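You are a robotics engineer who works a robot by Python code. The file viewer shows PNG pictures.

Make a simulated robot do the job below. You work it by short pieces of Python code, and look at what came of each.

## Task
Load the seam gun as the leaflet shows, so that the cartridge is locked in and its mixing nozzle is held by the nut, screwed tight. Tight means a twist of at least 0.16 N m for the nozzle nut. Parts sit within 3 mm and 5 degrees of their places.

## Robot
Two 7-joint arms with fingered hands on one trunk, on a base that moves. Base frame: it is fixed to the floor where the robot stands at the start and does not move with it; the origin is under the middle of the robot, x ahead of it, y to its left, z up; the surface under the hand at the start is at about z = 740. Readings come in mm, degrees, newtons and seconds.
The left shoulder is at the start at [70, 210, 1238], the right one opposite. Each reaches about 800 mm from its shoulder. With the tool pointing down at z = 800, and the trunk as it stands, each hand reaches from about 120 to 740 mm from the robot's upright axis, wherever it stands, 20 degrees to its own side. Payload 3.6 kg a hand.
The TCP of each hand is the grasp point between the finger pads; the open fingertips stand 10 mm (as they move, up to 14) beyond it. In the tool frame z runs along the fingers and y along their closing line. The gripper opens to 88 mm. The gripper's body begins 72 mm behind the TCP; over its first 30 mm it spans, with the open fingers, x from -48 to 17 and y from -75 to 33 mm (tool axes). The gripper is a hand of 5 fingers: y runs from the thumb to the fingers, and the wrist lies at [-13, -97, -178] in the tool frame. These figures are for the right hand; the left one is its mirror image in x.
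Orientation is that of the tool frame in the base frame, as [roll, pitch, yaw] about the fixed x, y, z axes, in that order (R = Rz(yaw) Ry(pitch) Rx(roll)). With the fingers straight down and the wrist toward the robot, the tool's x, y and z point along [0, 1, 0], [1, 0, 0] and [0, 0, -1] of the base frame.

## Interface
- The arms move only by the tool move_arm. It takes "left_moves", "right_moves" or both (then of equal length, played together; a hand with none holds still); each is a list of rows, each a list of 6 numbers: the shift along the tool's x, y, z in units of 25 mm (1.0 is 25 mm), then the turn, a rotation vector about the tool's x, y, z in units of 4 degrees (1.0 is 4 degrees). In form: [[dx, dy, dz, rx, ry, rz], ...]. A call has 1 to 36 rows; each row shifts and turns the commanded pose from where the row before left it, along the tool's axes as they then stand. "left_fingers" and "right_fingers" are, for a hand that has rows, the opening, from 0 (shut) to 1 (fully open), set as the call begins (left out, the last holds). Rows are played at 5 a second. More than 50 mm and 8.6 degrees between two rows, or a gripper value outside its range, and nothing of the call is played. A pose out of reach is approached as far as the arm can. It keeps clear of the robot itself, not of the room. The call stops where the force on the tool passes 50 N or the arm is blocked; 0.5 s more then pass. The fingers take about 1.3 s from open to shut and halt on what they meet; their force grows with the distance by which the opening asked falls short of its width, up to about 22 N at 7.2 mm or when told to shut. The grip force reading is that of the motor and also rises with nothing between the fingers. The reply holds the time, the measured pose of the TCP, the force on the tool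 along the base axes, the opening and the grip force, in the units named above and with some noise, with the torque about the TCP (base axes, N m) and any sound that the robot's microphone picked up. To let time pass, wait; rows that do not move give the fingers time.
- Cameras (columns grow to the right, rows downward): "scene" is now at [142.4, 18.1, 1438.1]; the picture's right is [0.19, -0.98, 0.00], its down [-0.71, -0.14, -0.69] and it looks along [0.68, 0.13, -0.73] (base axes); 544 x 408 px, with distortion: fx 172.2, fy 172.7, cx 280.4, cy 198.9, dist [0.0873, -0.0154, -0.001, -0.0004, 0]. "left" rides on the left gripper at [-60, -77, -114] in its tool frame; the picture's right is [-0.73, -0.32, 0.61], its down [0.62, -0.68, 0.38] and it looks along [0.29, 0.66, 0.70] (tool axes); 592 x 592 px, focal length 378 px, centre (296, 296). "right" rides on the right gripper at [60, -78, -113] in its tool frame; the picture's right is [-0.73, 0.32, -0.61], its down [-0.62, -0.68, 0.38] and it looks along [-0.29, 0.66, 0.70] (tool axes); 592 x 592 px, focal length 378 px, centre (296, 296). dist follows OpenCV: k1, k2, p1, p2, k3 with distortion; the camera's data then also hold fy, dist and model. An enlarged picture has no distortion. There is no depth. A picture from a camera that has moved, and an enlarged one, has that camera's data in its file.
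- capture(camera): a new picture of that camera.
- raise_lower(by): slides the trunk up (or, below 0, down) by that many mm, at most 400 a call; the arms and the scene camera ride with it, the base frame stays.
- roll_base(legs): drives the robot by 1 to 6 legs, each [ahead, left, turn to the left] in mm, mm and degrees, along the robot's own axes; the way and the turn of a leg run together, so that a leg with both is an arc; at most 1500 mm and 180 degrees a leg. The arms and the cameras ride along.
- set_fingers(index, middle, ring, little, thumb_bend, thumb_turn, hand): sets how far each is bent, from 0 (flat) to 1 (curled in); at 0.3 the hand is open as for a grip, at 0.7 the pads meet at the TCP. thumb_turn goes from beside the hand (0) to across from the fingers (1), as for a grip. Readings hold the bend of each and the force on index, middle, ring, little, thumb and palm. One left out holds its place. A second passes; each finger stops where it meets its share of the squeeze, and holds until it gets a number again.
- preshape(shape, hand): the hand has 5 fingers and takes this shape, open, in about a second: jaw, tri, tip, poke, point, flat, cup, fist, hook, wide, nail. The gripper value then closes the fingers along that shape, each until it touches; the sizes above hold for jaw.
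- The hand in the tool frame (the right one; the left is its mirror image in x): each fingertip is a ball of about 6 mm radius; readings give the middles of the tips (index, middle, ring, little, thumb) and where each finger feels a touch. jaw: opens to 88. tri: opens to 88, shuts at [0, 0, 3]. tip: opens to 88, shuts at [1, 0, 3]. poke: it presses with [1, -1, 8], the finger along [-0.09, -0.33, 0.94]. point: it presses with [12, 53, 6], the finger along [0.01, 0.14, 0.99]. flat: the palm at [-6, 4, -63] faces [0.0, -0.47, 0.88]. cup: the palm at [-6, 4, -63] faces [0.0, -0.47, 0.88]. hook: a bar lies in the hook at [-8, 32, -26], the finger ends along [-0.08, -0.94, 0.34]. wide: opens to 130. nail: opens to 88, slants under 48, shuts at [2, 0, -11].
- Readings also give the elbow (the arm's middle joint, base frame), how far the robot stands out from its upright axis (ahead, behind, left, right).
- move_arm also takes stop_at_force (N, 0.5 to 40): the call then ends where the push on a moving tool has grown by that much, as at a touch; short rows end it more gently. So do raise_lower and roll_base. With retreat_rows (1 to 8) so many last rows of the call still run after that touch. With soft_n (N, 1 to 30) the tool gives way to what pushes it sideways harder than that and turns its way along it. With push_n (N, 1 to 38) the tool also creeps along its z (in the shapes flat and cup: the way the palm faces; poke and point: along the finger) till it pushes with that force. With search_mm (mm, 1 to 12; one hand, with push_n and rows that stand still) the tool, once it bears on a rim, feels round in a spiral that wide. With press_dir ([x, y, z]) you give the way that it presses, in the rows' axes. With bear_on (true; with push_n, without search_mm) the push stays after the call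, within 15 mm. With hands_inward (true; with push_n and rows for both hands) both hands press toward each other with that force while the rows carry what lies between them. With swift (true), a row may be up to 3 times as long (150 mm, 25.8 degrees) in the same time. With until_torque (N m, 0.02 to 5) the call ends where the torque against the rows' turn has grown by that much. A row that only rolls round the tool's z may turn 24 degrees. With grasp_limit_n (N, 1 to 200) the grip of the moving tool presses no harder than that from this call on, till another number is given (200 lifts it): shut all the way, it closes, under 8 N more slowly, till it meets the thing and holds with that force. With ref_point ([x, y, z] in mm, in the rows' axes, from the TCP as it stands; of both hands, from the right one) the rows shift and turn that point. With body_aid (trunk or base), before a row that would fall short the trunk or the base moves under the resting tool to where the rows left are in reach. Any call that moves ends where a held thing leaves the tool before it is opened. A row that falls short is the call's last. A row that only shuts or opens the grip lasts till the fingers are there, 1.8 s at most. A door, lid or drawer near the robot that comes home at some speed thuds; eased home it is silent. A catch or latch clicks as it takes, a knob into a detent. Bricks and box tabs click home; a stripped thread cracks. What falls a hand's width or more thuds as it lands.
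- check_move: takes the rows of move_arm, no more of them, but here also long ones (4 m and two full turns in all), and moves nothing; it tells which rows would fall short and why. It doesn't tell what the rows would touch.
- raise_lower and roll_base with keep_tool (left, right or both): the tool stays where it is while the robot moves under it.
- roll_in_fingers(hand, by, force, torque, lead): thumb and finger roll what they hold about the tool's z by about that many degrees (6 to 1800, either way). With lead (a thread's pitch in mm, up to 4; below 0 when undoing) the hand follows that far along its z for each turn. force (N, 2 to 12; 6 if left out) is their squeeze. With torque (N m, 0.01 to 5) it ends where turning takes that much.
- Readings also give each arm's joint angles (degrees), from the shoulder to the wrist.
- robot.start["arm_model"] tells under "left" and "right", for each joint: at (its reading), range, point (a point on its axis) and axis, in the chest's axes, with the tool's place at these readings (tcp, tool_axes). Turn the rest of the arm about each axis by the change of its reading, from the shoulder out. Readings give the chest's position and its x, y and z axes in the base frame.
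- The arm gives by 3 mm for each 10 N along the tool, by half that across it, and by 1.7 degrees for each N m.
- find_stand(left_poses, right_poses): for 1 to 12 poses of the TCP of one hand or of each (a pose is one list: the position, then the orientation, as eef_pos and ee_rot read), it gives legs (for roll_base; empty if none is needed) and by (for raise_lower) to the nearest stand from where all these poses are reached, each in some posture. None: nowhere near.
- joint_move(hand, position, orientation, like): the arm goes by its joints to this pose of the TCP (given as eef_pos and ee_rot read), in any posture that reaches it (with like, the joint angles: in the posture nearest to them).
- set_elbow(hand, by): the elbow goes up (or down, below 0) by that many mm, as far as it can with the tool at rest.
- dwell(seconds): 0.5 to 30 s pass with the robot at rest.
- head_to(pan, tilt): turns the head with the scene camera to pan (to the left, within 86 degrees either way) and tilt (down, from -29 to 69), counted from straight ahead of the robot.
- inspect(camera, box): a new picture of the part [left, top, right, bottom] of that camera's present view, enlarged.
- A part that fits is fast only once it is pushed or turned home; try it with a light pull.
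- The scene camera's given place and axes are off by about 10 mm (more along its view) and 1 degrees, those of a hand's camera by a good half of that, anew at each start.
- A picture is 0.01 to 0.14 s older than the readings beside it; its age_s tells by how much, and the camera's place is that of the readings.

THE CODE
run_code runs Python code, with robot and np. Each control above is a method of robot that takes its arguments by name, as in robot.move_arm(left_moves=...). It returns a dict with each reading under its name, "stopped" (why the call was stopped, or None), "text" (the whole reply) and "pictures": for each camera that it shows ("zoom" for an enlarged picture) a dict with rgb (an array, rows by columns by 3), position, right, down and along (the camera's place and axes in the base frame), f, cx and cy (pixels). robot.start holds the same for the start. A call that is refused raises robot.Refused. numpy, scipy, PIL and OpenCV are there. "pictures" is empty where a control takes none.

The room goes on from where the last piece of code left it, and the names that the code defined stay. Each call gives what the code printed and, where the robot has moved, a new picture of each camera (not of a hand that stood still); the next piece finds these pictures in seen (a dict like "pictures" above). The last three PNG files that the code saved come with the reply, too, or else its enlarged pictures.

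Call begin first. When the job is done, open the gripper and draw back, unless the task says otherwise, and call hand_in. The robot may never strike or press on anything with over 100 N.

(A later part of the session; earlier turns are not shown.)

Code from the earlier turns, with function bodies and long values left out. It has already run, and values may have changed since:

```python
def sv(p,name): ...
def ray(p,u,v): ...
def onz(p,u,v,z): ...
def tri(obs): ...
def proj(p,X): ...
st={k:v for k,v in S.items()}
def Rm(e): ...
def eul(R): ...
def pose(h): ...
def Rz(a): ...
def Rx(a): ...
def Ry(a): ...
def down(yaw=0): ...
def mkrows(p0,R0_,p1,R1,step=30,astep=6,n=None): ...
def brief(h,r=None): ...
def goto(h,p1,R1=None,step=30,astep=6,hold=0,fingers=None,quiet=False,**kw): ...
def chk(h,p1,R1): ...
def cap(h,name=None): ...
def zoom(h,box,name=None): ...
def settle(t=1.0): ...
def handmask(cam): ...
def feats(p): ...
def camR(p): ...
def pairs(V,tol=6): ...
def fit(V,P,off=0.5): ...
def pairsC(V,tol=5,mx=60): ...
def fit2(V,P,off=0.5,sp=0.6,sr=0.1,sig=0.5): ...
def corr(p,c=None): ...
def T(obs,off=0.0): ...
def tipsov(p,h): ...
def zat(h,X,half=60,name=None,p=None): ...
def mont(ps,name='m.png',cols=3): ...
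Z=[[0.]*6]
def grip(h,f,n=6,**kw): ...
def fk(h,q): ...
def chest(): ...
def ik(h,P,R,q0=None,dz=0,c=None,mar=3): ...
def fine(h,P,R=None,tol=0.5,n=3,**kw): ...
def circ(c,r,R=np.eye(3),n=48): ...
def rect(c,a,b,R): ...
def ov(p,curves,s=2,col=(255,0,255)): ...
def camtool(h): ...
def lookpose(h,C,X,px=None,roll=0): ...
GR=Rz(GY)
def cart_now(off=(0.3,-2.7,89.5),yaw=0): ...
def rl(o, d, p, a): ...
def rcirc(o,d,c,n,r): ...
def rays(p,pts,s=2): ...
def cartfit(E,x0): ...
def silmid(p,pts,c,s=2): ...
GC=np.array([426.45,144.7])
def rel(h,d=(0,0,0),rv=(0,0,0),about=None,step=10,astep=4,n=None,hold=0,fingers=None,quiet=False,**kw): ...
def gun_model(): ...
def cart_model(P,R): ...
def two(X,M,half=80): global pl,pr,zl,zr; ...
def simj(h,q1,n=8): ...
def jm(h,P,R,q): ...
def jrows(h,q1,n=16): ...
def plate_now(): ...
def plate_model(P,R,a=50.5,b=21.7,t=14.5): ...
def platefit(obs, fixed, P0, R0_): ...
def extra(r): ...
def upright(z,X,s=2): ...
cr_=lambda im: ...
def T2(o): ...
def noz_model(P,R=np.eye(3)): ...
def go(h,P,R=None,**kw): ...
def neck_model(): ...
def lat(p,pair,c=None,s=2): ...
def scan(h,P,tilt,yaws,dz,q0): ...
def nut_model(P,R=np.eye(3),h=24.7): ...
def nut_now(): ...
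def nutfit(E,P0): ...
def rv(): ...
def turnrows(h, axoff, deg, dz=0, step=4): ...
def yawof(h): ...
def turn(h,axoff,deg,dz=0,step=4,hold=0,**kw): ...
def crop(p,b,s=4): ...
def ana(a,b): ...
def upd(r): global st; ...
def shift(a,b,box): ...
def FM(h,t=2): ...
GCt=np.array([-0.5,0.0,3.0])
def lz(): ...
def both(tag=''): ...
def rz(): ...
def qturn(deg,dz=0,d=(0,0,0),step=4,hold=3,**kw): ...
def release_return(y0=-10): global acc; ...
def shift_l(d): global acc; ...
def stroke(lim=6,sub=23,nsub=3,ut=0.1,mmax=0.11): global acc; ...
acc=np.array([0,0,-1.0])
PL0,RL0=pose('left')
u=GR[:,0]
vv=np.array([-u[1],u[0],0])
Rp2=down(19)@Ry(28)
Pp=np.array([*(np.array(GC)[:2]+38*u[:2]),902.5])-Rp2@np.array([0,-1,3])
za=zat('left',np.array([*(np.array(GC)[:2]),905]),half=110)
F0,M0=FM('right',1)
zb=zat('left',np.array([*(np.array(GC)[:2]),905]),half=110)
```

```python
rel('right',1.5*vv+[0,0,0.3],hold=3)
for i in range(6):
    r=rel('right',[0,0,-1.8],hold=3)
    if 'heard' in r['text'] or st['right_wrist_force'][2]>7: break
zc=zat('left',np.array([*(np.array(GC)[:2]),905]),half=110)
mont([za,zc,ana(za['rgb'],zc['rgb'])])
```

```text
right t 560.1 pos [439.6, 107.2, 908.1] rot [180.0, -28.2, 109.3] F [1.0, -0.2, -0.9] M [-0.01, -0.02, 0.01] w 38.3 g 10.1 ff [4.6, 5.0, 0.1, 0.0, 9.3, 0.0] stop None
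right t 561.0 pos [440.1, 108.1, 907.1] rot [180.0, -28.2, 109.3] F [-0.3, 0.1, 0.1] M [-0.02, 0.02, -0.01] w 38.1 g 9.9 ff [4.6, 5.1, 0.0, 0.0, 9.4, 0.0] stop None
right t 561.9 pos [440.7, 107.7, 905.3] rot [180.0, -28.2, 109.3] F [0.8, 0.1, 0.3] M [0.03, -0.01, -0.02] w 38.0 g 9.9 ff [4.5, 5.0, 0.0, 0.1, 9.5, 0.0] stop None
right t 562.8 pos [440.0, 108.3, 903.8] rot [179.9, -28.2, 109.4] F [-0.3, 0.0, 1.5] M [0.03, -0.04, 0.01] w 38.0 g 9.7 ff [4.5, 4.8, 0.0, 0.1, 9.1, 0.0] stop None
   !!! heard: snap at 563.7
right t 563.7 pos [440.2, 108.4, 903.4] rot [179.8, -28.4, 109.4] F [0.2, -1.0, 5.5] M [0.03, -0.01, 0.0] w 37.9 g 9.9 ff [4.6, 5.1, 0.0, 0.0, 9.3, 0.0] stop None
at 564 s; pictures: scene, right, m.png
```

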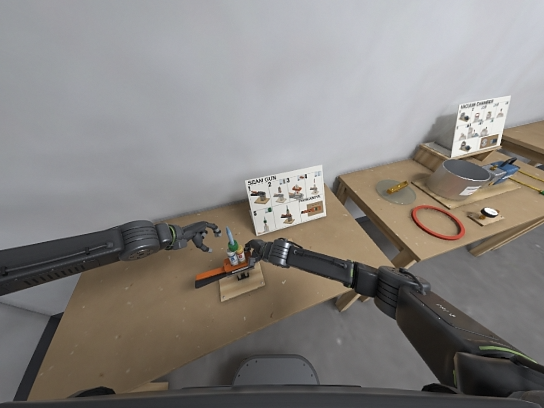

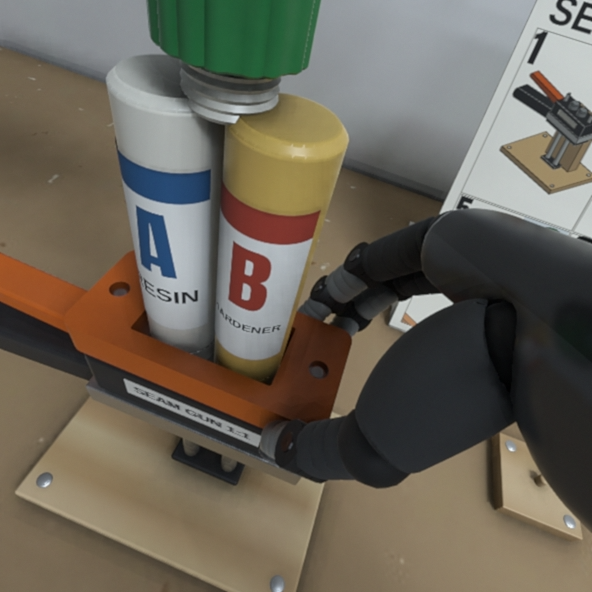

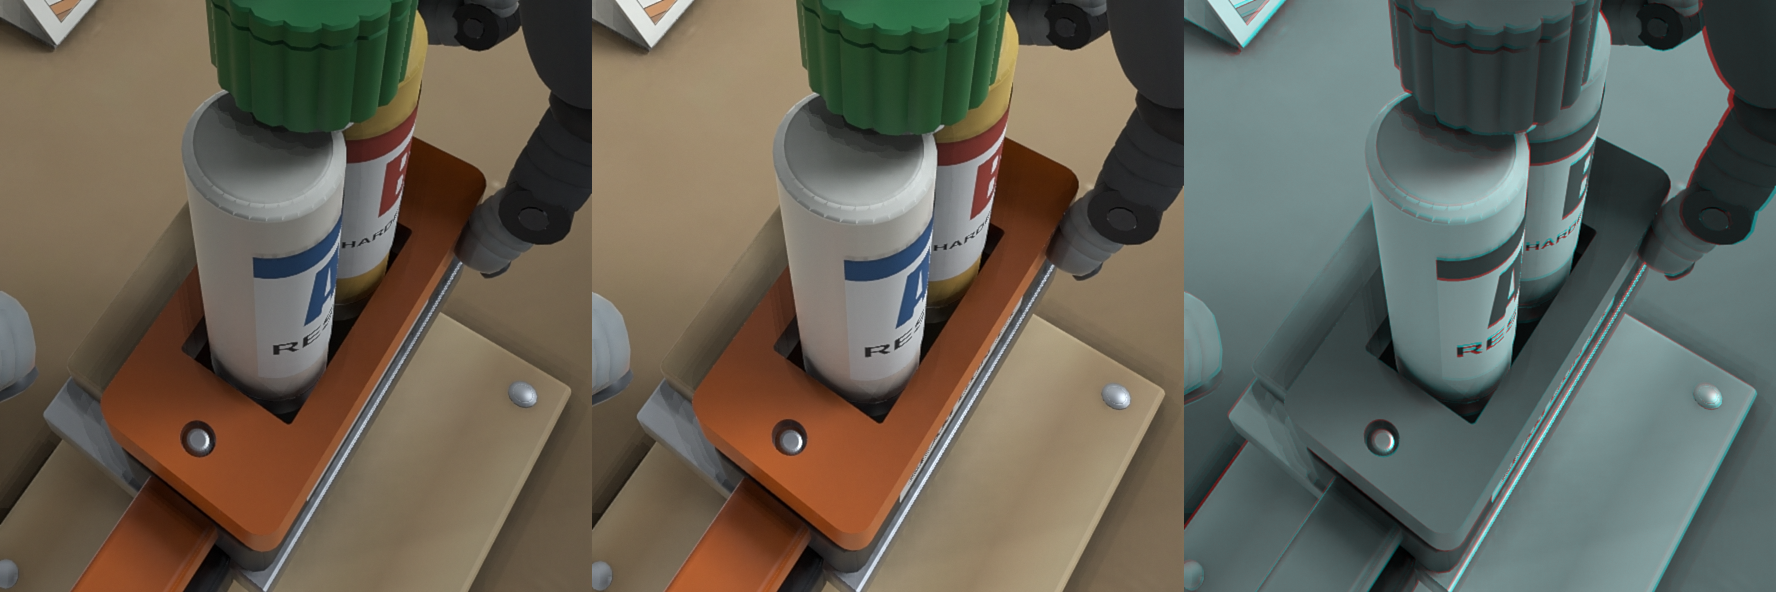

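```python
rel('right',[0,0,1.2],hold=2)
grip('right',0.56,3); grip('right',0.75,2)
rel('right',30*u+[0,0,15],step=6,stop_at_force=4); rel('right',40*u+[0,0,25],step=10)
r=upd(robot.preshape(shape='tip',hand='right'))
r=grip('right',0.25,6); print(r['text'])
```

```text
right t 564.4 pos [440.2, 108.6, 903.8] rot [179.8, -28.4, 109.4] F [0.0, -0.6, 3.4] M [0.01, 0.01, -0.01] w 37.9 g 9.8 ff [4.4, 4.6, 0.0, 0.0, 9.5, 0.0] stop None
right t 569.1 pos [448.9, 79.6, 916.8] rot [179.9, -28.1, 109.4] F [0.8, 0.2, 0.0] M [0.0, 0.03, -0.03] w 66.6 g 0.0 ff [0.0, 0.0, 0.1, 0.0, 0.0, 0.0] stop None
right t 570.6 pos [462.8, 41.0, 943.9] rot [179.7, -28.1, 109.5] F [-0.3, 0.3, -0.4] M [-0.02, 0.0, -0.03] w 66.6 g 0.0 ff [0.0, 0.1, 0.0, 0.0, 0.0, 0.0] stop None
time_s: 574.4
left_eef_pos: [436.1, 207.0, 1026.5]
left_ee_rot: [178.8, 25.1, 79.6]
left_wrist_force: [-0.2, 0.2, -1.0]
left_mean force: [0.0, 0.04, -0.05]
left_moment: [-0.01, 0.0, 0.0]
left_width: 41.7
left_gripper_force: 0.1
left_shape: tri
left_bend: [0.5, 0.5, 0.95, 0.96, 0.52, 1.0]
left_finger forces: [0.0, 0.0, 0.1, 0.0, 0.1, 0.0]
left_fingertips: [[-6.6, 26.9, 3.9], [7.7, 28.1, 4.4], [20.2, -6.7, -46.2], [31.4, -6.7, -51.5], [0.4, -28.4, 3.2]]
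left_joint angles: [71.6, 76.3, -101.1, 123.6, 48.4, -26.5, 65.3]
left_elbow: [162.0, 500.9, 1295.6]
right_eef_pos: [462.9, 41.2, 943.9]
right_ee_rot: [179.9, -28.1, 109.4]
right_wrist_force: [0.1, 0.3, 0.6]
right_mean force: [-0.06, 0.15, 0.15]
right_moment: [0.0, 0.0, 0.01]
right_width: 21.8
right_gripper_force: 0.1
right_shape: tip
right_bend: [0.6, 0.93, 0.95, 0.96, 0.6, 1.0]
right_finger forces: [0.0, 0.0, 0.0, 0.0, 0.0, 0.1]
right_fingertips: [[-1.1, 17.5, 3.1], [-6.3, -2.9, -39.1], [-21.2, -5.1, -45.8], [-30.8, -6.4, -51.0], [-0.1, -17.9, 3.3]]
right_joint angles: [44.4, 30.2, -77.3, 100.4, 32.8, -42.2, 65.6]
right_elbow: [265.2, -338.5, 1136.3]
right joints allow a turn about the tool's z of: [150.0, -30.0]
trunk travel left (down, up): [-868.0, 72.0]
robot x, y, heading: [-3.7, -1.8, -0.0]
stands out: [514.0, 267.0, 570.0, 406.0]
chest position: [2.0, 3.2, 1333.0]
chest axes: [[1.0, -0.0034, -0.0023], [0.0034, 1.0, -0.0009], [0.0023, 0.0009, 1.0]]
head pan, tilt: [0.1, 46.0]
at 574 s; pictures: scene, right
```

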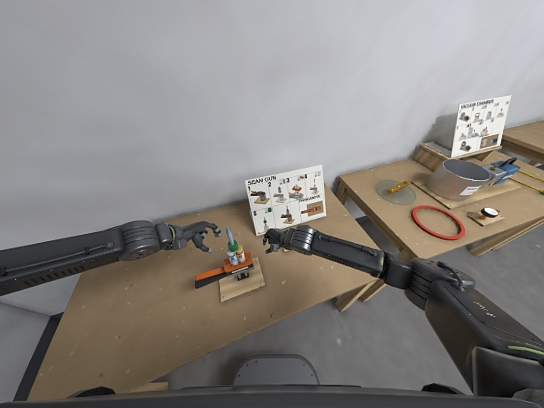

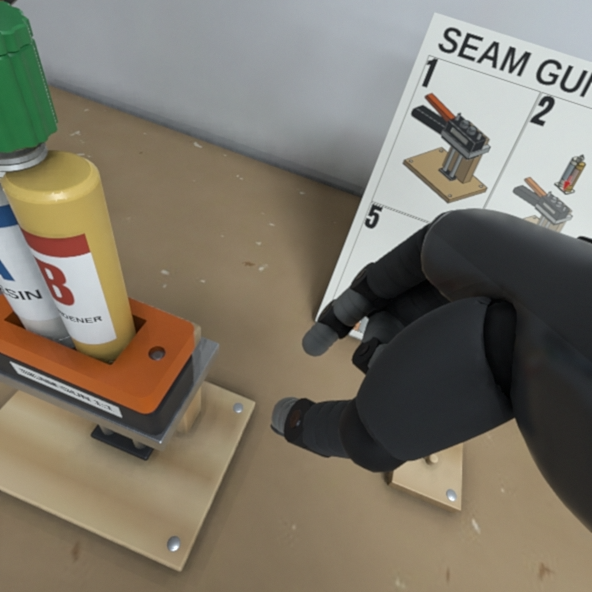

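```python
Rh=down(19)@Ry(45)
def Ph(uu,z): return np.array([*(np.array(GC)[:2]+uu*u[:2]),z])-Rh@np.array([-0.5,0,3])
go('right',Ph(70,935),Rh,step=10,fingers=0.45,stop_at_force=4)
go('right',Ph(35,922),Rh,step=6,stop_at_force=2)
go('right',Ph(14,922),Rh,step=3,stop_at_force=1.5)
print(st['right_fingertips'],st['right_finger forces'])
zc=zat('left',np.array([*(np.array(GC)[:2]),915]),half=120)
```

```text
right t 576.4 pos [450.7, 77.1, 936.7] rot [-179.7, -45.1, 108.5] F [-0.4, 0.6, 0.4] M [-0.03, -0.04, -0.01] w 38.8 g 0.0 ff [0.1, 0.1, 0.1, 0.0, 0.1, 0.0] stop None
right t 578.4 pos [437.3, 111.0, 923.7] rot [179.6, -44.8, 109.4] F [-0.1, -0.8, 0.8] M [0.0, 0.0, 0.0] w 38.8 g 0.0 ff [0.0, 0.1, 0.0, 0.1, 0.0, 0.0] stop None
right t 580.2 pos [430.8, 129.3, 924.3] rot [-179.7, -45.5, 108.9] F [-0.2, -0.2, 0.1] M [0.01, -0.04, 0.0] w 38.8 g 0.0 ff [0.0, 0.1, 0.0, 0.0, 0.0, 0.0] stop None
[[-0.1, 25.9, 2.8], [-6.3, -2.9, -39.1], [-21.2, -5.1, -45.8], [-30.8, -6.4, -51.0], [-0.4, -26.5, 3.1]] [0.0, 0.1, 0.0, 0.0, 0.0, 0.0]
at 580 s; pictures: scene, right, 836_zoom.png
```

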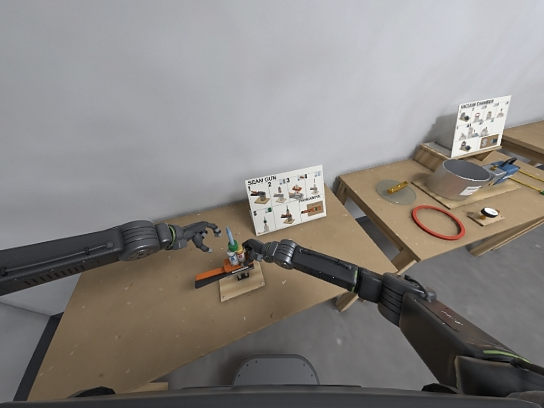

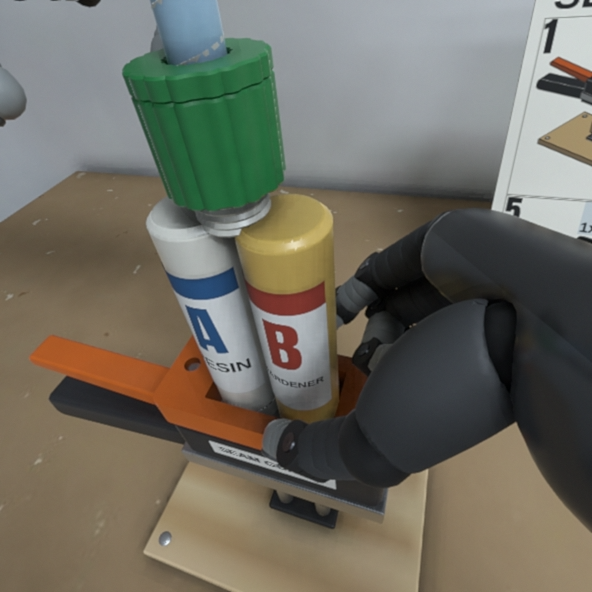

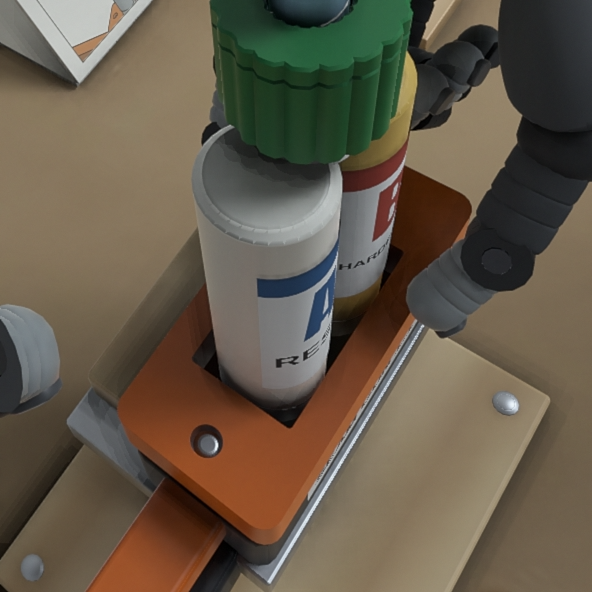

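```python
go('right',Ph(5,921),Rh,step=2,stop_at_force=1.5)
grip('right',0.33,3); brief('right')
grip('right',0.26,4); brief('right')
def uv(P): 
    d=np.array(P)-np.array([GC[0],GC[1],0]); return np.round([d@u,d@vv,d[2]],1)
p_,R_=pose('right'); print([uv(p_+R_@np.array(t)).tolist() for t in st['right_fingertips']])
zc=zat('left',np.array([*(np.array(GC)[:2]),915]),half=120)
```

```text
right t 582.0 pos [431.1, 137.4, 924.1] rot [-179.9, -44.8, 108.8] F [-0.3, -0.4, 0.5] M [-0.01, 0.03, 0.0] w 38.8 g 0.1 ff [0.0, 0.6, 0.0, 0.0, 0.1, 0.0] stop stopped in row 5 (right hand): the force on the tool changed by as much as was asked; the commanded pose now lies on the row's line, as far along as the tool got
  >> right joints allow a turn about the tool's z of: [140.0, -100.0] | stopped in row 5 (right hand): the force on the tool changed by as much as was asked; the commanded pose now lies on the row's line, as far along as the tool got
right t 583.5 pos [431.1, 136.9, 924.5] rot [-179.9, -44.8, 108.8] F [0.1, -1.3, -0.3] M [0.0, -0.02, 0.0] w 27.7 g 0.0 ff [0.0, 1.3, 0.0, 0.1, 0.1, 0.0] stop None
right t 584.8 pos [430.9, 137.0, 924.4] rot [-179.9, -44.8, 108.8] F [0.3, -0.8, 0.4] M [0.01, 0.01, 0.0] w 23.6 g 0.1 ff [0.0, 1.5, 0.0, 0.1, 0.6, 0.0] stop None
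[[6.7, 18.6, 922.5], [42.1, -1.5, 946.8], [56.0, -3.5, 942.0], [67.3, -4.9, 938.8], [6.2, -17.4, 922.5]]
at 585 s; pictures: scene, right, 843_zoom.png
```

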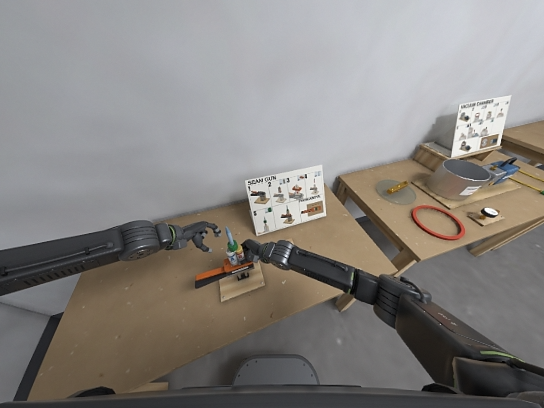

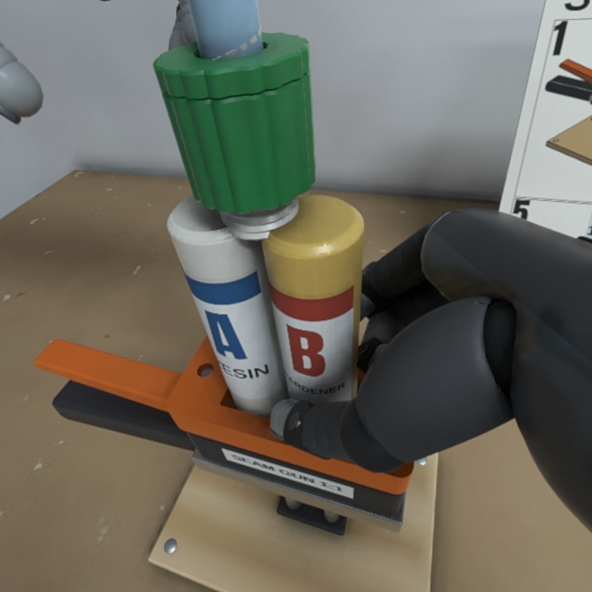

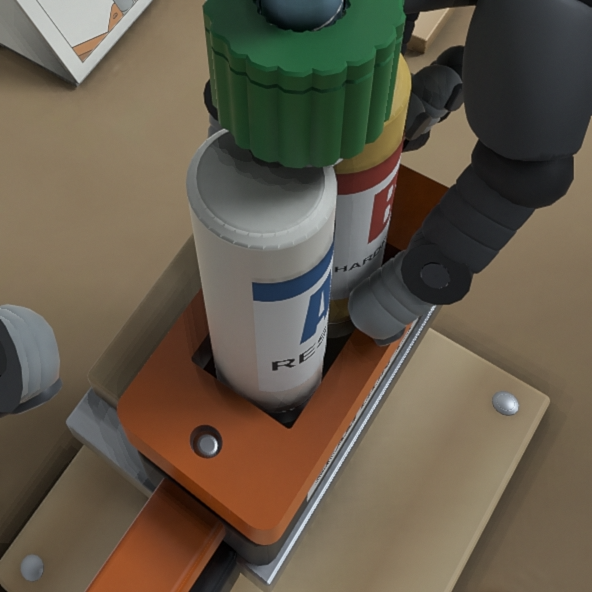

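```python
r=upd(robot.set_fingers(middle=1.0,ring=1.0,little=1.0,hand='right')); brief('right')
def tipsuv(h='right'):
    p_,R_=pose(h); return [uv(p_+R_@np.array(t)).tolist() for t in st[h+'_fingertips']]
print(tipsuv(), st['right_bend'])
rel('right',-0.7*u+[0,0,-3],hold=2); print(tipsuv())
for i in range(5):
    r=rel('right',[0,0,-1.5],hold=3); print(tipsuv()[0],tipsuv()[4])
    if st['right_wrist_force'][2]>2: break
zc=zat('left',np.array([*(np.array(GC)[:2]),915]),half=120)
```

```text
right t 585.7 pos [430.8, 137.4, 924.2] rot [-179.9, -44.7, 108.8] F [-0.1, 0.1, 0.7] M [0.01, 0.0, -0.02] w 21.3 g 0.3 ff [0.0, 0.0, 0.0, 0.1, 0.4, 0.0] stop None
[[6.4, 20.2, 921.8], [44.2, -2.4, 949.4], [59.8, -6.7, 946.0], [69.7, -6.4, 943.0], [5.8, -17.4, 922.3]] [0.59, 0.96, 0.99, 1.0, 0.6, 1.0]
right t 586.7 pos [430.2, 138.7, 922.0] rot [-179.9, -44.7, 108.8] F [-0.8, 0.7, 0.2] M [0.0, 0.02, 0.0] w 21.0 g 0.0 ff [0.0, 0.0, 0.0, 0.0, 0.0, 0.0] stop None
[[5.0, 20.1, 919.6], [43.7, -2.8, 947.7], [58.4, -6.8, 943.8], [68.2, -6.5, 940.8], [4.0, -16.5, 920.2]]
right t 587.6 pos [429.6, 138.2, 921.0] rot [-179.9, -44.7, 108.9] F [1.0, -0.2, 1.7] M [-0.01, 0.02, 0.02] w 20.7 g 0.4 ff [0.0, 0.0, 0.0, 0.0, 1.7, 0.1] stop None
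[5.2, 19.4, 918.6] [3.8, -17.1, 920.0]
right t 588.5 pos [429.7, 137.9, 920.8] rot [-179.9, -44.8, 108.9] F [-1.0, -0.2, 3.2] M [-0.01, 0.06, 0.03] w 20.6 g 2.1 ff [1.5, 0.1, 0.0, 0.1, 2.6, 0.1] stop None
[5.5, 19.4, 918.4] [4.1, -17.1, 919.8]
at 589 s; pictures: scene, right, 850_zoom.png
```

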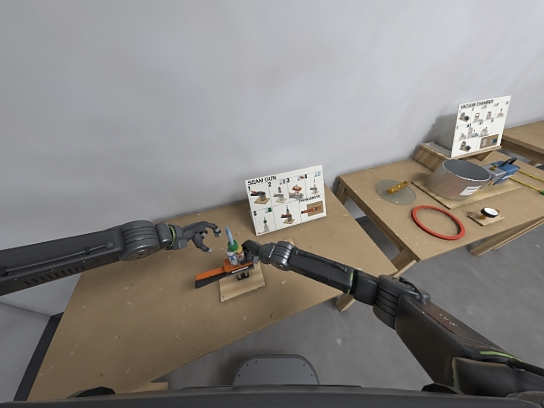

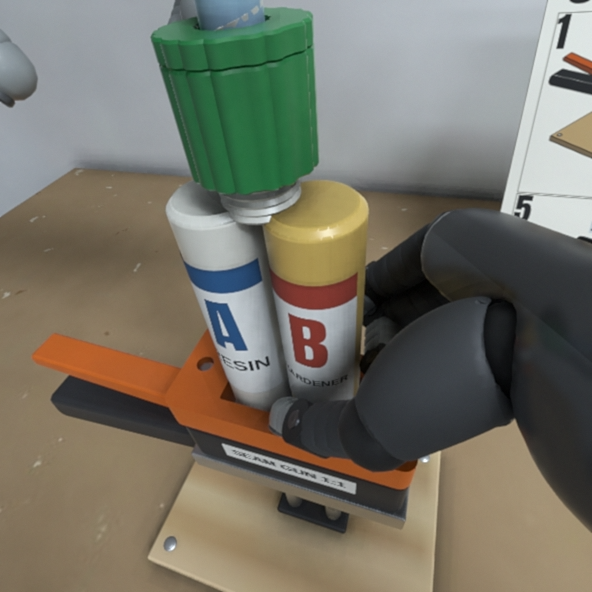

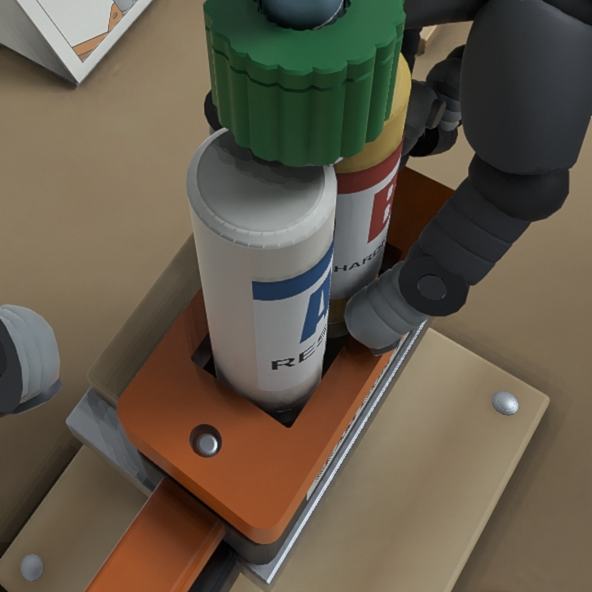

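```python
print([ (k,v) for k,v in st.items() if 'touch' in k])
p_,R_=pose('right')
pd=(R_.T@np.array([0,0,-1.0])).round(3).tolist(); print(pd)
r=upd(robot.move_arm(right_moves=Z*8,push_n=8,press_dir=pd,bear_on=True)); brief('right'); print(tipsuv()[0],tipsuv()[4])
print(r['text'][-900:])
print([ (k,v) for k,v in r.items() if 'touch' in k])
zc=zat('left',np.array([*(np.array(GC)[:2]),915]),half=120)
```

```text
[('left_touch', [[-6.0, 14.7, 3.2], [4.6, 13.0, 4.7], None, None, [-1.4, -13.8, 3.3]]), ('right_touch', [[-3.6, 18.9, 8.4], None, None, None, [-4.5, -19.5, 9.5]])]
[-0.705, 0.001, 0.71]
right t 590.3 pos [429.8, 137.7, 918.6] rot [179.8, -44.9, 109.0] F [-0.3, -0.8, 8.0] M [0.02, 0.04, 0.05] w 21.0 g 3.5 ff [3.5, 0.1, 0.0, 0.1, 3.6, 0.0] stop None
[5.8, 18.0, 916.9] [3.3, -17.9, 917.8]
.3, -0.8, 8.0]
right_mean force: [-0.12, -1.11, 6.89]
right_still pressing with: 8
right_moment: [0.02, 0.04, 0.05]
right_width: 21.0
right_gripper_force: 3.5
right_shape: fingers
right_bend: [0.6, 0.97, 1.0, 1.0, 0.6, 1.0]
right_finger forces: [3.5, 0.1, 0.0, 0.1, 3.6, 0.0]
right_fingertips: [[0.1, 17.1, 2.6], [-8.0, -4.4, -44.9], [-21.3, -8.3, -51.7], [-30.4, -8.0, -56.5], [2.6, -18.8, 3.6]]
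right_touch: [[-4.4, 18.3, 9.5], -, -, -, [-2.4, -19.7, 10.1]]
right_joint angles: [35.4, 17.9, -74.9, 88.5, 31.6, -28.2, 67.5]
right_elbow: [246.3, -277.2, 1092.5]
right joints allow a turn about the tool's z of: [140.0, -100.0]
trunk travel left (down, up): [-868.0, 72.0]
robot x, y, heading: [-3.7, -1.8, -0.0]
stands out: [495.0, 267.0, 570.0, 345.0]
chest position: [0.8, 3.0, 1331.7]
chest axes: [[1.0, -0.0034, -0.0014], [0.0034, 1.0, -0.0009], [0.0014, 0.0009, 1.0]]
head pan, tilt: [0.1, 46.0]
[('right_touch', [[-4.4, 18.3, 9.5], None, None, None, [-2.4, -19.7, 10.1]])]
at 590 s; pictures: scene, 854_zoom.png
```

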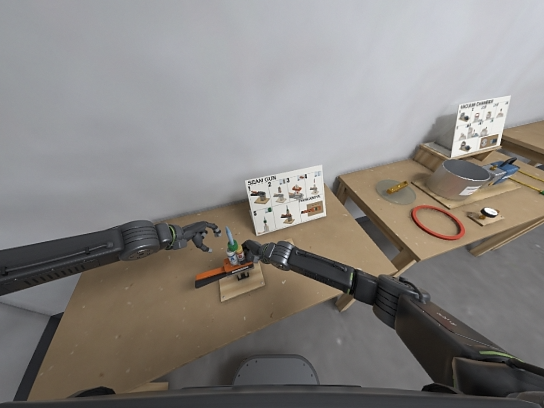

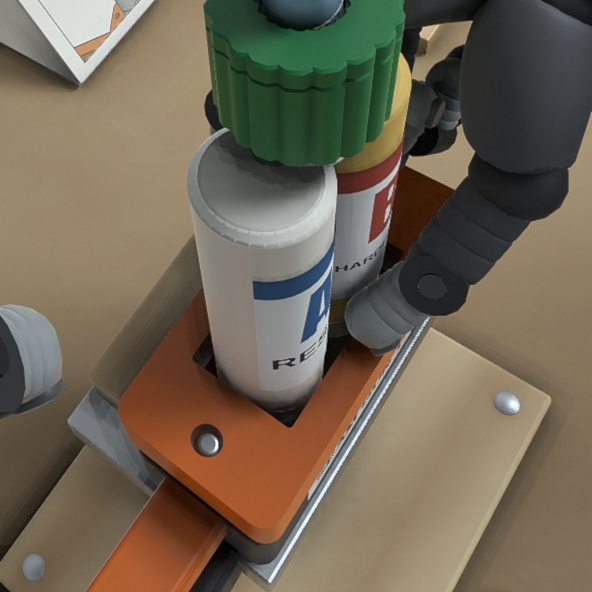

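```python
r=upd(robot.move_arm(right_moves=Z*10,push_n=16,press_dir=pd,bear_on=True)); brief('right'); print(tipsuv()[0],tipsuv()[4],st['right_touch'])
r=upd(robot.dwell(seconds=3)); brief('right'); print(tipsuv()[0],tipsuv()[4],st['right_touch'],r.get('right_still pressing with'))
zd=zat('left',np.array([*(np.array(GC)[:2]),915]),half=120)
mont([zc,zd,ana(zc['rgb'],zd['rgb'])])
```

```text
right t 592.5 pos [430.2, 137.9, 918.2] rot [179.4, -45.1, 109.4] F [0.6, -2.8, 15.8] M [0.03, -0.03, 0.02] w 20.9 g 8.3 ff [9.2, 0.1, 0.0, 0.0, 6.7, 0.0] stop None
[5.7, 18.5, 917.2] [3.3, -17.5, 917.4] [[-3.5, 18.3, 8.5], None, None, None, [-1.7, -19.3, 10.9]]
right t 595.5 pos [430.1, 137.9, 918.2] rot [179.5, -45.1, 109.3] F [1.0, -1.3, 16.5] M [0.05, -0.04, 0.07] w 20.9 g 7.8 ff [9.3, 0.0, 0.0, 0.0, 6.5, 0.1] stop None
[5.7, 18.4, 917.2] [3.2, -17.6, 917.4] [[-3.3, 18.2, 9.3], None, None, None, [-2.4, -19.5, 10.3]] 16
at 596 s; pictures: scene, m.png
```

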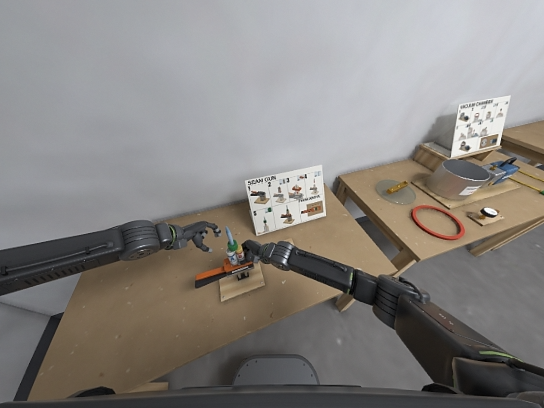

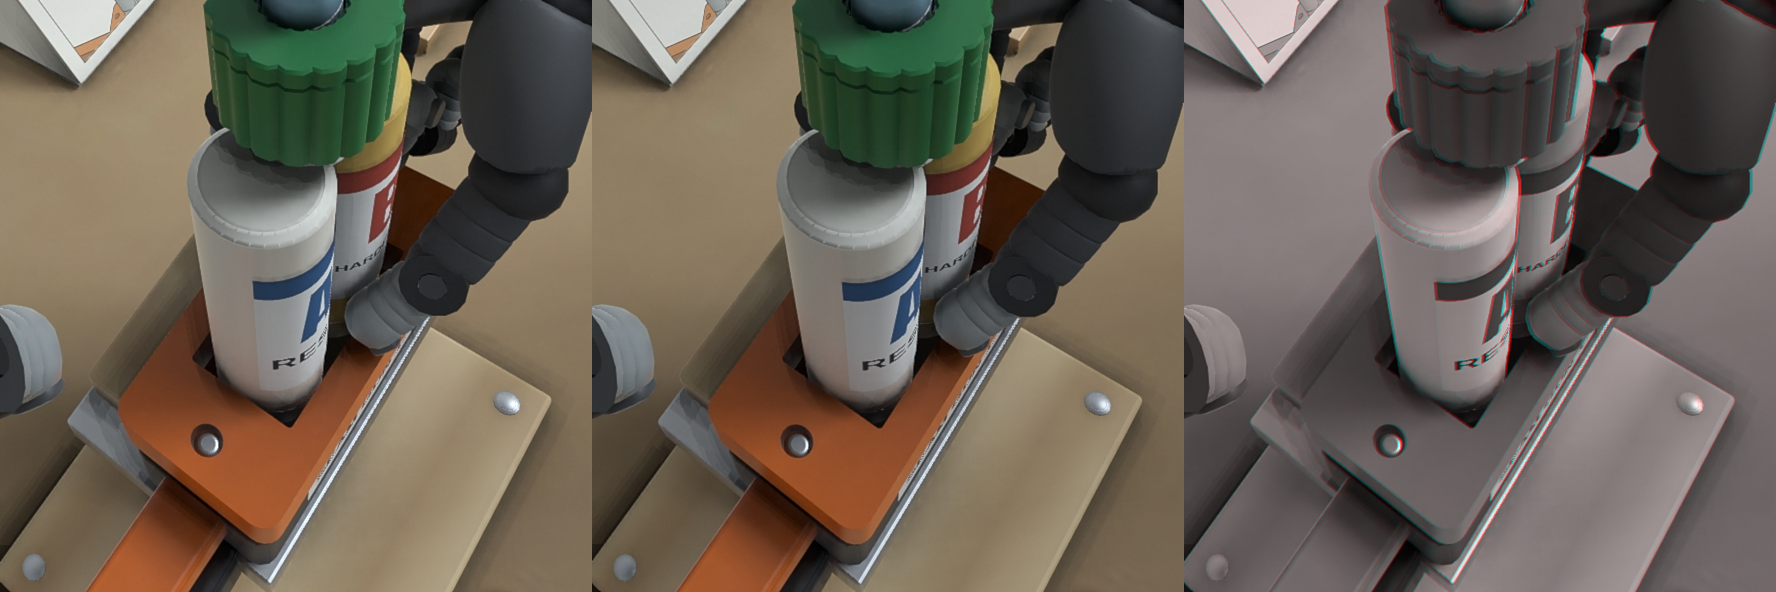

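```python
NA=np.array([426.3,144.7])
def Lpose(yaw,z,d=(0,0)):
    R=down(yaw)@Ry(-25); return np.array([NA[0]+d[0],NA[1]+d[1],z])-R@np.array(GCt),R
P,R=Lpose(-10,1016.5)
go('left',P+[3,18,2],R,step=8,stop_at_force=3)
go('left',P,R,step=4,stop_at_force=3)
go('left',P,R,step=4)
print(FM('left',1),st['right_wrist_force'])
p_,R_=pose('left'); print(p_+R_@GCt, yawof('left'))
```

```text
left t 598.3 pos [429.7, 164.3, 1022.6] rot [180.0, 25.1, 79.9] F [-0.7, 0.8, 1.0] M [0.02, 0.05, 0.01] w 41.7 g 0.0 ff [0.0, 0.0, 0.0, 0.1, 0.1, 0.0] stop None
left t 599.8 pos [426.9, 147.1, 1016.7] rot [180.0, 25.1, 79.9] F [-0.1, 0.5, 0.1] M [0.01, -0.03, 0.01] w 41.7 g 0.0 ff [0.0, 0.0, 0.0, 0.0, 0.1, 0.0] stop None
left t 600.5 pos [425.4, 146.0, 1020.6] rot [180.0, 25.1, 79.9] F [-0.6, -0.3, -0.3] M [0.01, -0.01, -0.04] w 41.7 g 0.2 ff [0.0, 0.0, 0.0, 0.0, 0.0, 0.0] stop None
(array([-0.4,  0.3,  0.3]), array([-0.01,  0.  ,  0.  ])) [1.4, -1.7, 15.5]
[ 425.2  144.2 1018.2] -10.099999999999993
at 601 s; pictures: scene, left
```

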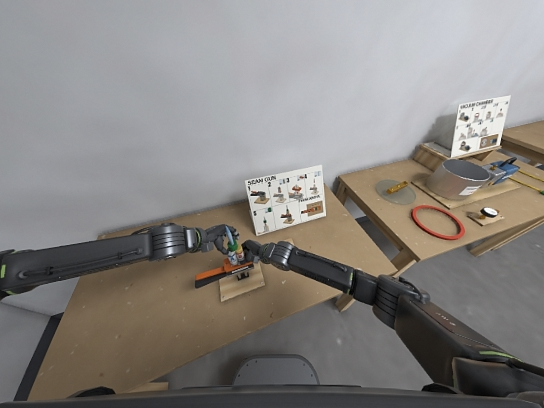

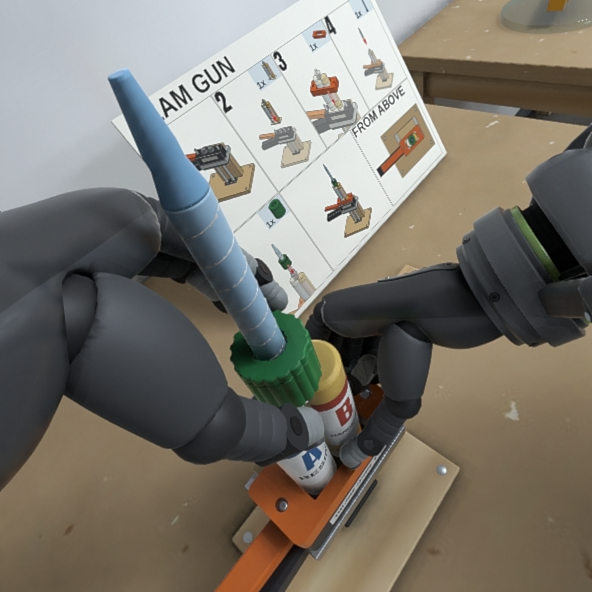

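```python
def axis_l(n=4):
    a=[]
    for i in range(n):
        settle(0.5);p_,R_=pose('left');a.append(p_+R_@np.array(GCt))
    return np.mean(a,0)
a=axis_l(); print(a)
rel('left',np.array([*NA,1016.5])-a,n=1,hold=2); print(axis_l())
r=qturn(-80,step=6,hold=2,stop_at_force=3); brief('left'); brief('right'); print(axis_l())
pr1=cap('right'); pl1=cap('left')
r=qturn(80,step=6,hold=2,stop_at_force=3); brief('left'); print(axis_l())
mont([pr1,pl1],cols=2)
```

```text
[ 425.2  144.2 1018.2]
left t 604.2 pos [428.0, 146.5, 1018.0] rot [180.0, 25.1, 79.9] F [-0.1, 0.2, 0.4] M [0.0, -0.03, -0.07] w 41.7 g 0.0 ff [0.0, 0.0, 0.0, 0.0, 0.0, 0.1] stop None
[ 427.92  144.7  1015.5 ]
left t 609.6 pos [430.2, 144.6, 1018.5] rot [-179.9, 24.9, 0.2] F [-0.1, -0.3, -0.5] M [0.01, -0.02, 0.0] w 41.7 g 0.1 ff [0.0, 0.0, 0.0, 0.0, 0.0, 0.0] stop None
right t 609.6 pos [430.2, 137.9, 918.1] rot [179.5, -45.3, 109.3] F [0.6, -1.3, 15.6] M [0.09, -0.05, 0.01] w 20.9 g 7.9 ff [10.0, 0.1, 0.1, 0.1, 5.3, 0.0] stop None
[ 428.48  144.73 1015.99]
left t 615.4 pos [428.2, 145.8, 1018.2] rot [-179.8, 24.7, 80.4] F [-0.1, 0.0, -0.6] M [0.02, 0.04, -0.02] w 41.7 g 0.2 ff [0.0, 0.0, 0.0, 0.0, 0.0, 0.1] stop None
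[ 427.93  144.14 1015.66]
at 617 s; pictures: scene, m.png
```

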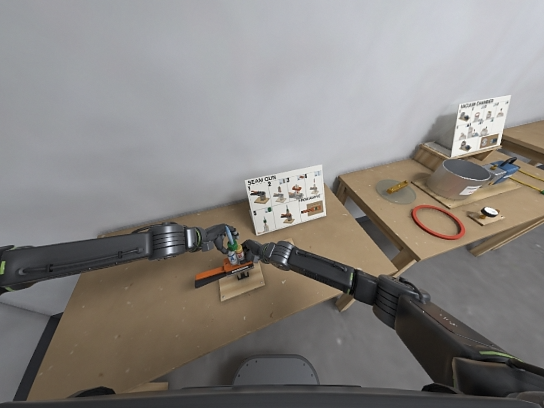

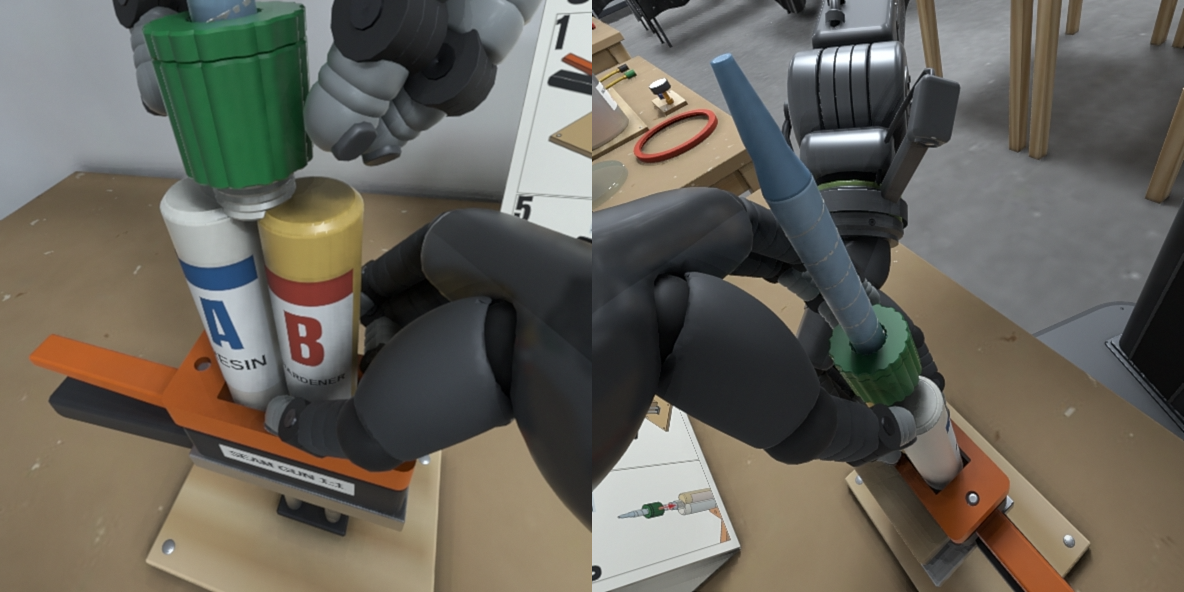

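```python
def MF(h='left'):
    return np.array(st.get(h+'_mean force',st[h+'_wrist_force']),float)
def toolh(F):
    y=np.radians(yawof('left')); ey=np.array([np.cos(y),np.sin(y),0]); ex=np.array([-np.sin(y),np.cos(y),0]); return np.array([F@ex,F@ey,F[2]])
def line(tag=''):
    F=MF(); ff=st['left_finger forces']
    print(tag,'yaw %.0f'%yawof('left'),'F',F.round(1),'Ft',toolh(F).round(1),'Mz',st['left_moment'][2],'ff',ff[0],ff[1],ff[4],'acc',acc.round(1),'Rz',st['right_wrist_force'][2])
acc=np.zeros(3)
NB=[90,0,370,280]
z0=zoom('right',NB)
rel('left',[-0.5,0,0.5],n=1,hold=1,quiet=True)
grip('left',0.38,3); line('pre')
grip('left',0.0,7,grasp_limit_n=5); line('grip')
grip('left',0.0,3); line('grip')
z1=zoom('right',NB)
def corrd(k=0.4,db=0.4,fz=1.5):
    F=MF(); d=np.zeros(3)
    if np.linalg.norm(F[:2])>db: d[:2]=np.clip(k*F[:2],-0.8,0.8)
    d[2]=np.clip(0.3*(F[2]-fz),-0.5,0.5)
    return d
for i in range(2):
    d=corrd(); rel('left',d,n=1,hold=3,quiet=True); acc=acc+d; line('null')
for i in range(5):
    d=corrd(); r=qturn(-6,-2*6/360,d,step=3,hold=3); acc=acc+d; line()
    if 'heard' in r['text'] or np.linalg.norm(MF()[:2])>2.2: break
z2=zoom('right',NB)
mont([z0,z1,z2])
```

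```text
pre yaw -10 F [-0.2 -0.1  0.2] Ft [-0.2 -0.2  0.2] Mz 0.02 ff 0.0 0.0 0.0 acc [0. 0. 0.] Rz 16.0
grip yaw -10 F [0.1 0.1 0.1] Ft [0.2 0.1 0.1] Mz 0.01 ff 2.6 2.2 4.7 acc [0. 0. 0.] Rz 14.5
grip yaw -10 F [ 0.3 -0.  -0.1] Ft [ 0.   0.3 -0.1] Mz 0.01 ff 2.5 2.3 4.8 acc [0. 0. 0.] Rz 15.5
null yaw -10 F [-0.4  0.1  0. ] Ft [ 0.1 -0.4  0. ] Mz -0.01 ff 2.6 2.3 4.7 acc [ 0.   0.  -0.5] Rz 16.9
null yaw -10 F [ 0.4 -1.   0.6] Ft [-0.9  0.6  0.6] Mz 0.01 ff 3.0 2.4 4.4 acc [-0.2  0.1 -0.9] Rz 15.0
 yaw -16 F [ 0.5 -0.4  1. ] Ft [-0.2  0.6  1. ] Mz 0.04 ff 2.6 2.9 4.8 acc [-0.  -0.3 -1.2] Rz 15.0
 yaw -22 F [ 0.5 -0.8  0.8] Ft [-0.5  0.7  0.8] Mz 0.03 ff 2.3 2.9 4.5 acc [ 0.2 -0.5 -1.3] Rz 14.8
 yaw -28 F [ 0.1 -1.   1.2] Ft [-0.9  0.5  1.2] Mz 0.03 ff 2.4 2.7 4.6 acc [ 0.4 -0.8 -1.5] Rz 15.9
 yaw -34 F [-0.1 -0.4  1.1] Ft [-0.4  0.1  1.1] Mz 0.06 ff 2.4 2.9 4.6 acc [ 0.4 -1.2 -1.6] Rz 16.7
 yaw -40 F [ 0.2 -0.4  3. ] Ft [-0.1  0.4  3. ] Mz 0.05 ff 2.7 3.3 4.2 acc [ 0.3 -1.4 -1.8] Rz 15.9
at 630 s; pictures: scene, left, m.png
```

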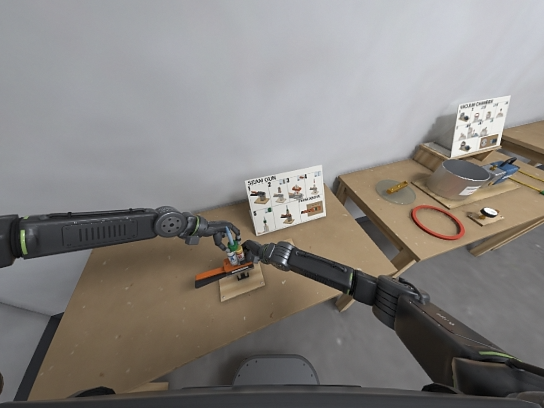

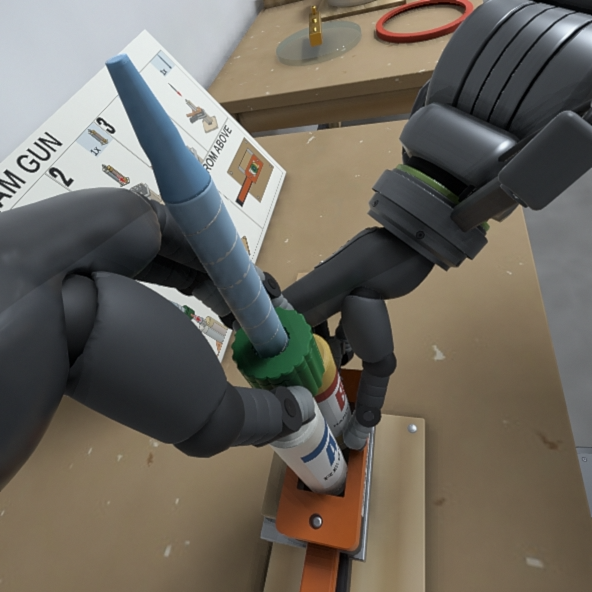

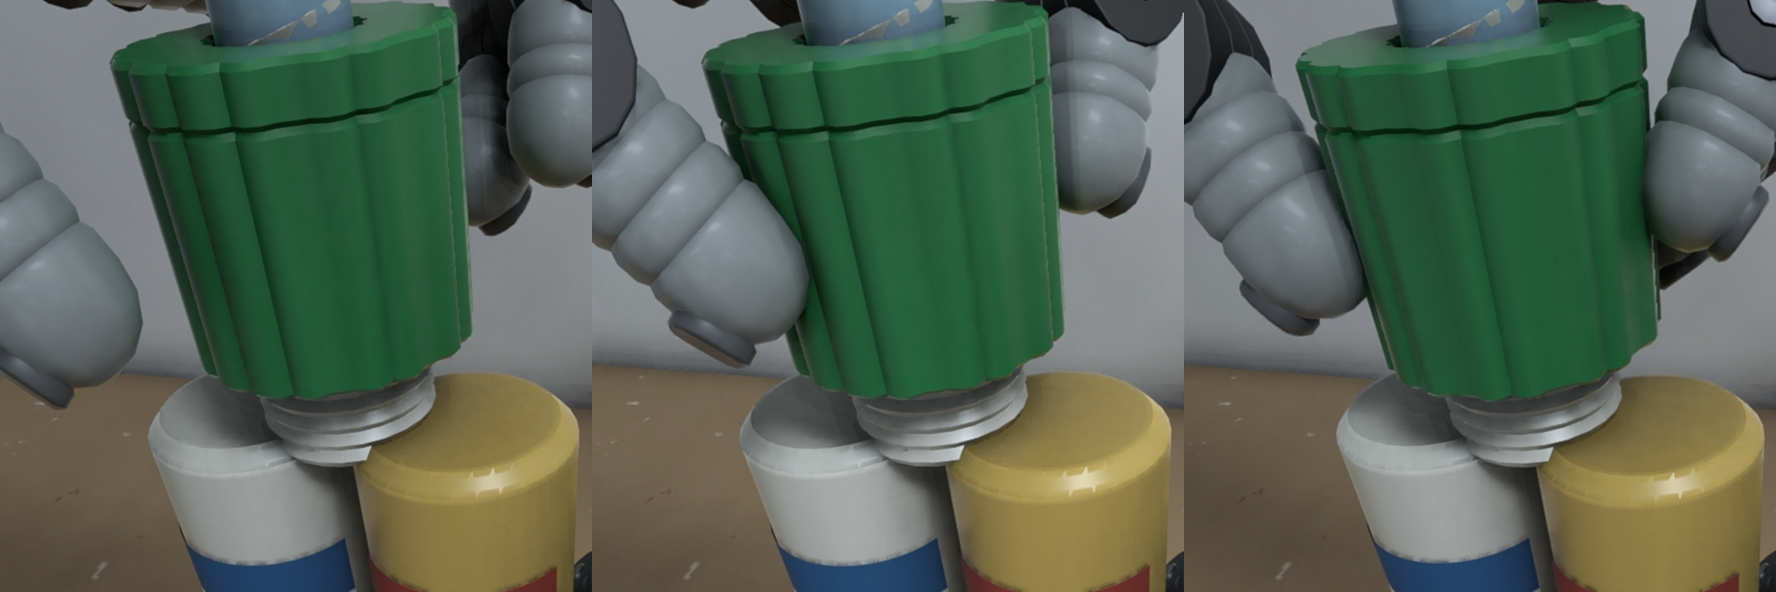

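```python
TURNED=[30.0]
def steps(yend=-88,deg=6,mmax=0.11,verbose=False):
    global acc
    out=[];flag=None;y0=yawof('left')
    while yawof('left')>yend+2:
        for j in range(4):
            if np.linalg.norm(MF()[:2])>1.6:
                d=corrd(); r=rel('left',d,n=1,hold=3,quiet=True); acc=acc+d
                if verbose: line('null')
        if np.linalg.norm(MF()[:2])>2.0: flag='side';break
        d=corrd(); r=qturn(-deg,-2*deg/360,d,step=3,hold=3); acc=acc+d
        if verbose: line()
        out.append([np.linalg.norm(MF()[:2]),MF()[2],st['left_moment'][2]])
        if 'heard' in r['text'] or r['stopped']: flag=('heard/stop',r['stopped']);break
        if st['left_moment'][2]>mmax:
            settle(0.6)
            if st['left_moment'][2]>mmax-0.02: flag='torque';break
        if st['right_wrist_force'][2]<11: flag='hold';break
    o=np.array(out); TURNED.append(y0-yawof('left'))
    if len(o): print('side',o[:,0].round(1).tolist(),'\n Fz',o[:,1].round(1).tolist(),'\n Mz',o[:,2].tolist(),'mean %.3f'%o[2:,2].mean() if len(o)>2 else '')
    print('  acc',acc.round(1),'turned',round(sum(TURNED)),'flag',flag,'R',st['right_wrist_force'],'t',st['time_s'])
    return flag
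def regrip(lim=5,y0=-8):
    global acc
    grip('left',0.38,3); r=grip('left',0.5,1)
    dz=-2*TURNED[-1]/360*0
    r=qturn(y0-yawof('left'),d=-acc,step=7,hold=1,stop_at_force=4); acc=np.zeros(3)
    if r['stopped'] or 'heard' in r['text']: extra(r); raise RuntimeError('stopped on return')
    grip('left',0.38,2); r=grip('left',0.0,7,grasp_limit_n=lim); r=grip('left',0.0,2)
    p_,R_=pose('left'); line('grip %s'%(p_+R_@np.array(GCt)).round(1))
    d=np.array([0,0,-0.8]); rel('left',d,n=1,hold=3,quiet=True); acc=acc+d
f=steps(verbose=True)
if not f:
    regrip(); f=steps()
z3=zoom('right',NB); mont([z0,z2,z3])
```

```text
yaw -46 F [-0.4 -0.6  1.1] Ft [-0.7  0.2  1.1] Mz 0.03 ff 2.5 3.1 4.5 acc [ 0.4 -1.5 -1.3] Rz 15.4
 yaw -52 F [ 0. -1.  1.] Ft [-0.6  0.8  1. ] Mz -0.01 ff 2.4 3.2 4.4 acc [ 0.3 -1.8 -1.4] Rz 16.0
 yaw -58 F [0.  0.4 0.8] Ft [ 0.2 -0.3  0.8] Mz 0.02 ff 2.3 3.1 4.8 acc [ 0.3 -2.2 -1.6] Rz 14.8
 yaw -64 F [-0.3  0.4  0.8] Ft [-0.1 -0.5  0.8] Mz 0.01 ff 2.2 3.3 4.5 acc [ 0.3 -2.2 -1.8] Rz 15.5
 yaw -70 F [-0.6 -0.1  1.6] Ft [-0.6 -0.1  1.6] Mz 0.01 ff 2.7 3.5 4.8 acc [ 0.1 -2.  -2. ] Rz 14.0
 yaw -76 F [-0.4  0.4  1.9] Ft [-0.3 -0.5  1.9] Mz 0.02 ff 2.4 3.0 4.4 acc [-0.1 -2.  -2. ] Rz 16.1
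 yaw -82 F [ 0.7 -0.   1.7] Ft [0.7 0.1 1.7] Mz 0.02 ff 2.3 3.5 4.7 acc [-0.3 -1.9 -1.8] Rz 15.4
 yaw -88 F [-0.4  0.5  0.8] Ft [-0.4 -0.5  0.8] Mz 0.02 ff 2.4 2.5 5.1 acc [ 0.  -1.9 -1.8] Rz 14.8
side [0.8, 1.0, 0.4, 0.5, 0.6, 0.6, 0.7, 0.7] 
 Fz [1.1, 1.0, 0.8, 0.8, 1.6, 1.9, 1.7, 0.8] 
 Mz [0.03, -0.01, 0.02, 0.01, 0.01, 0.02, 0.02, 0.02] mean 0.017
  acc [ 0.  -1.9 -1.8] turned 78 flag None R [0.5, -0.8, 14.8] t 639.1
grip [ 427.   145.  1016.7] yaw -8 F [ 0.  -0.  -0.3] Ft [-0.   0.  -0.3] Mz 0.03 ff 2.2 2.0 3.7 acc [0. 0. 0.] Rz 15.0
side [0.4, 0.5, 0.4, 0.8, 1.0, 0.6, 0.6, 0.7, 0.6, 0.4, 0.9, 1.1, 0.5, 0.9] 
 Fz [0.5, 1.2, 0.9, 1.0, 0.8, 1.8, 1.1, 0.9, 1.6, 0.5, 0.6, 1.8, 1.6, 1.0] 
 Mz [0.03, 0.02, 0.02, 0.02, 0.02, 0.01, 0.05, 0.02, 0.02, 0.0, 0.01, 0.04, -0.01, 0.04] mean 0.020
  acc [ 2.3 -0.5 -2.7] turned 162 flag None R [0.7, 0.1, 14.5] t 665.3
at 665 s; pictures: scene, left, m.png
```

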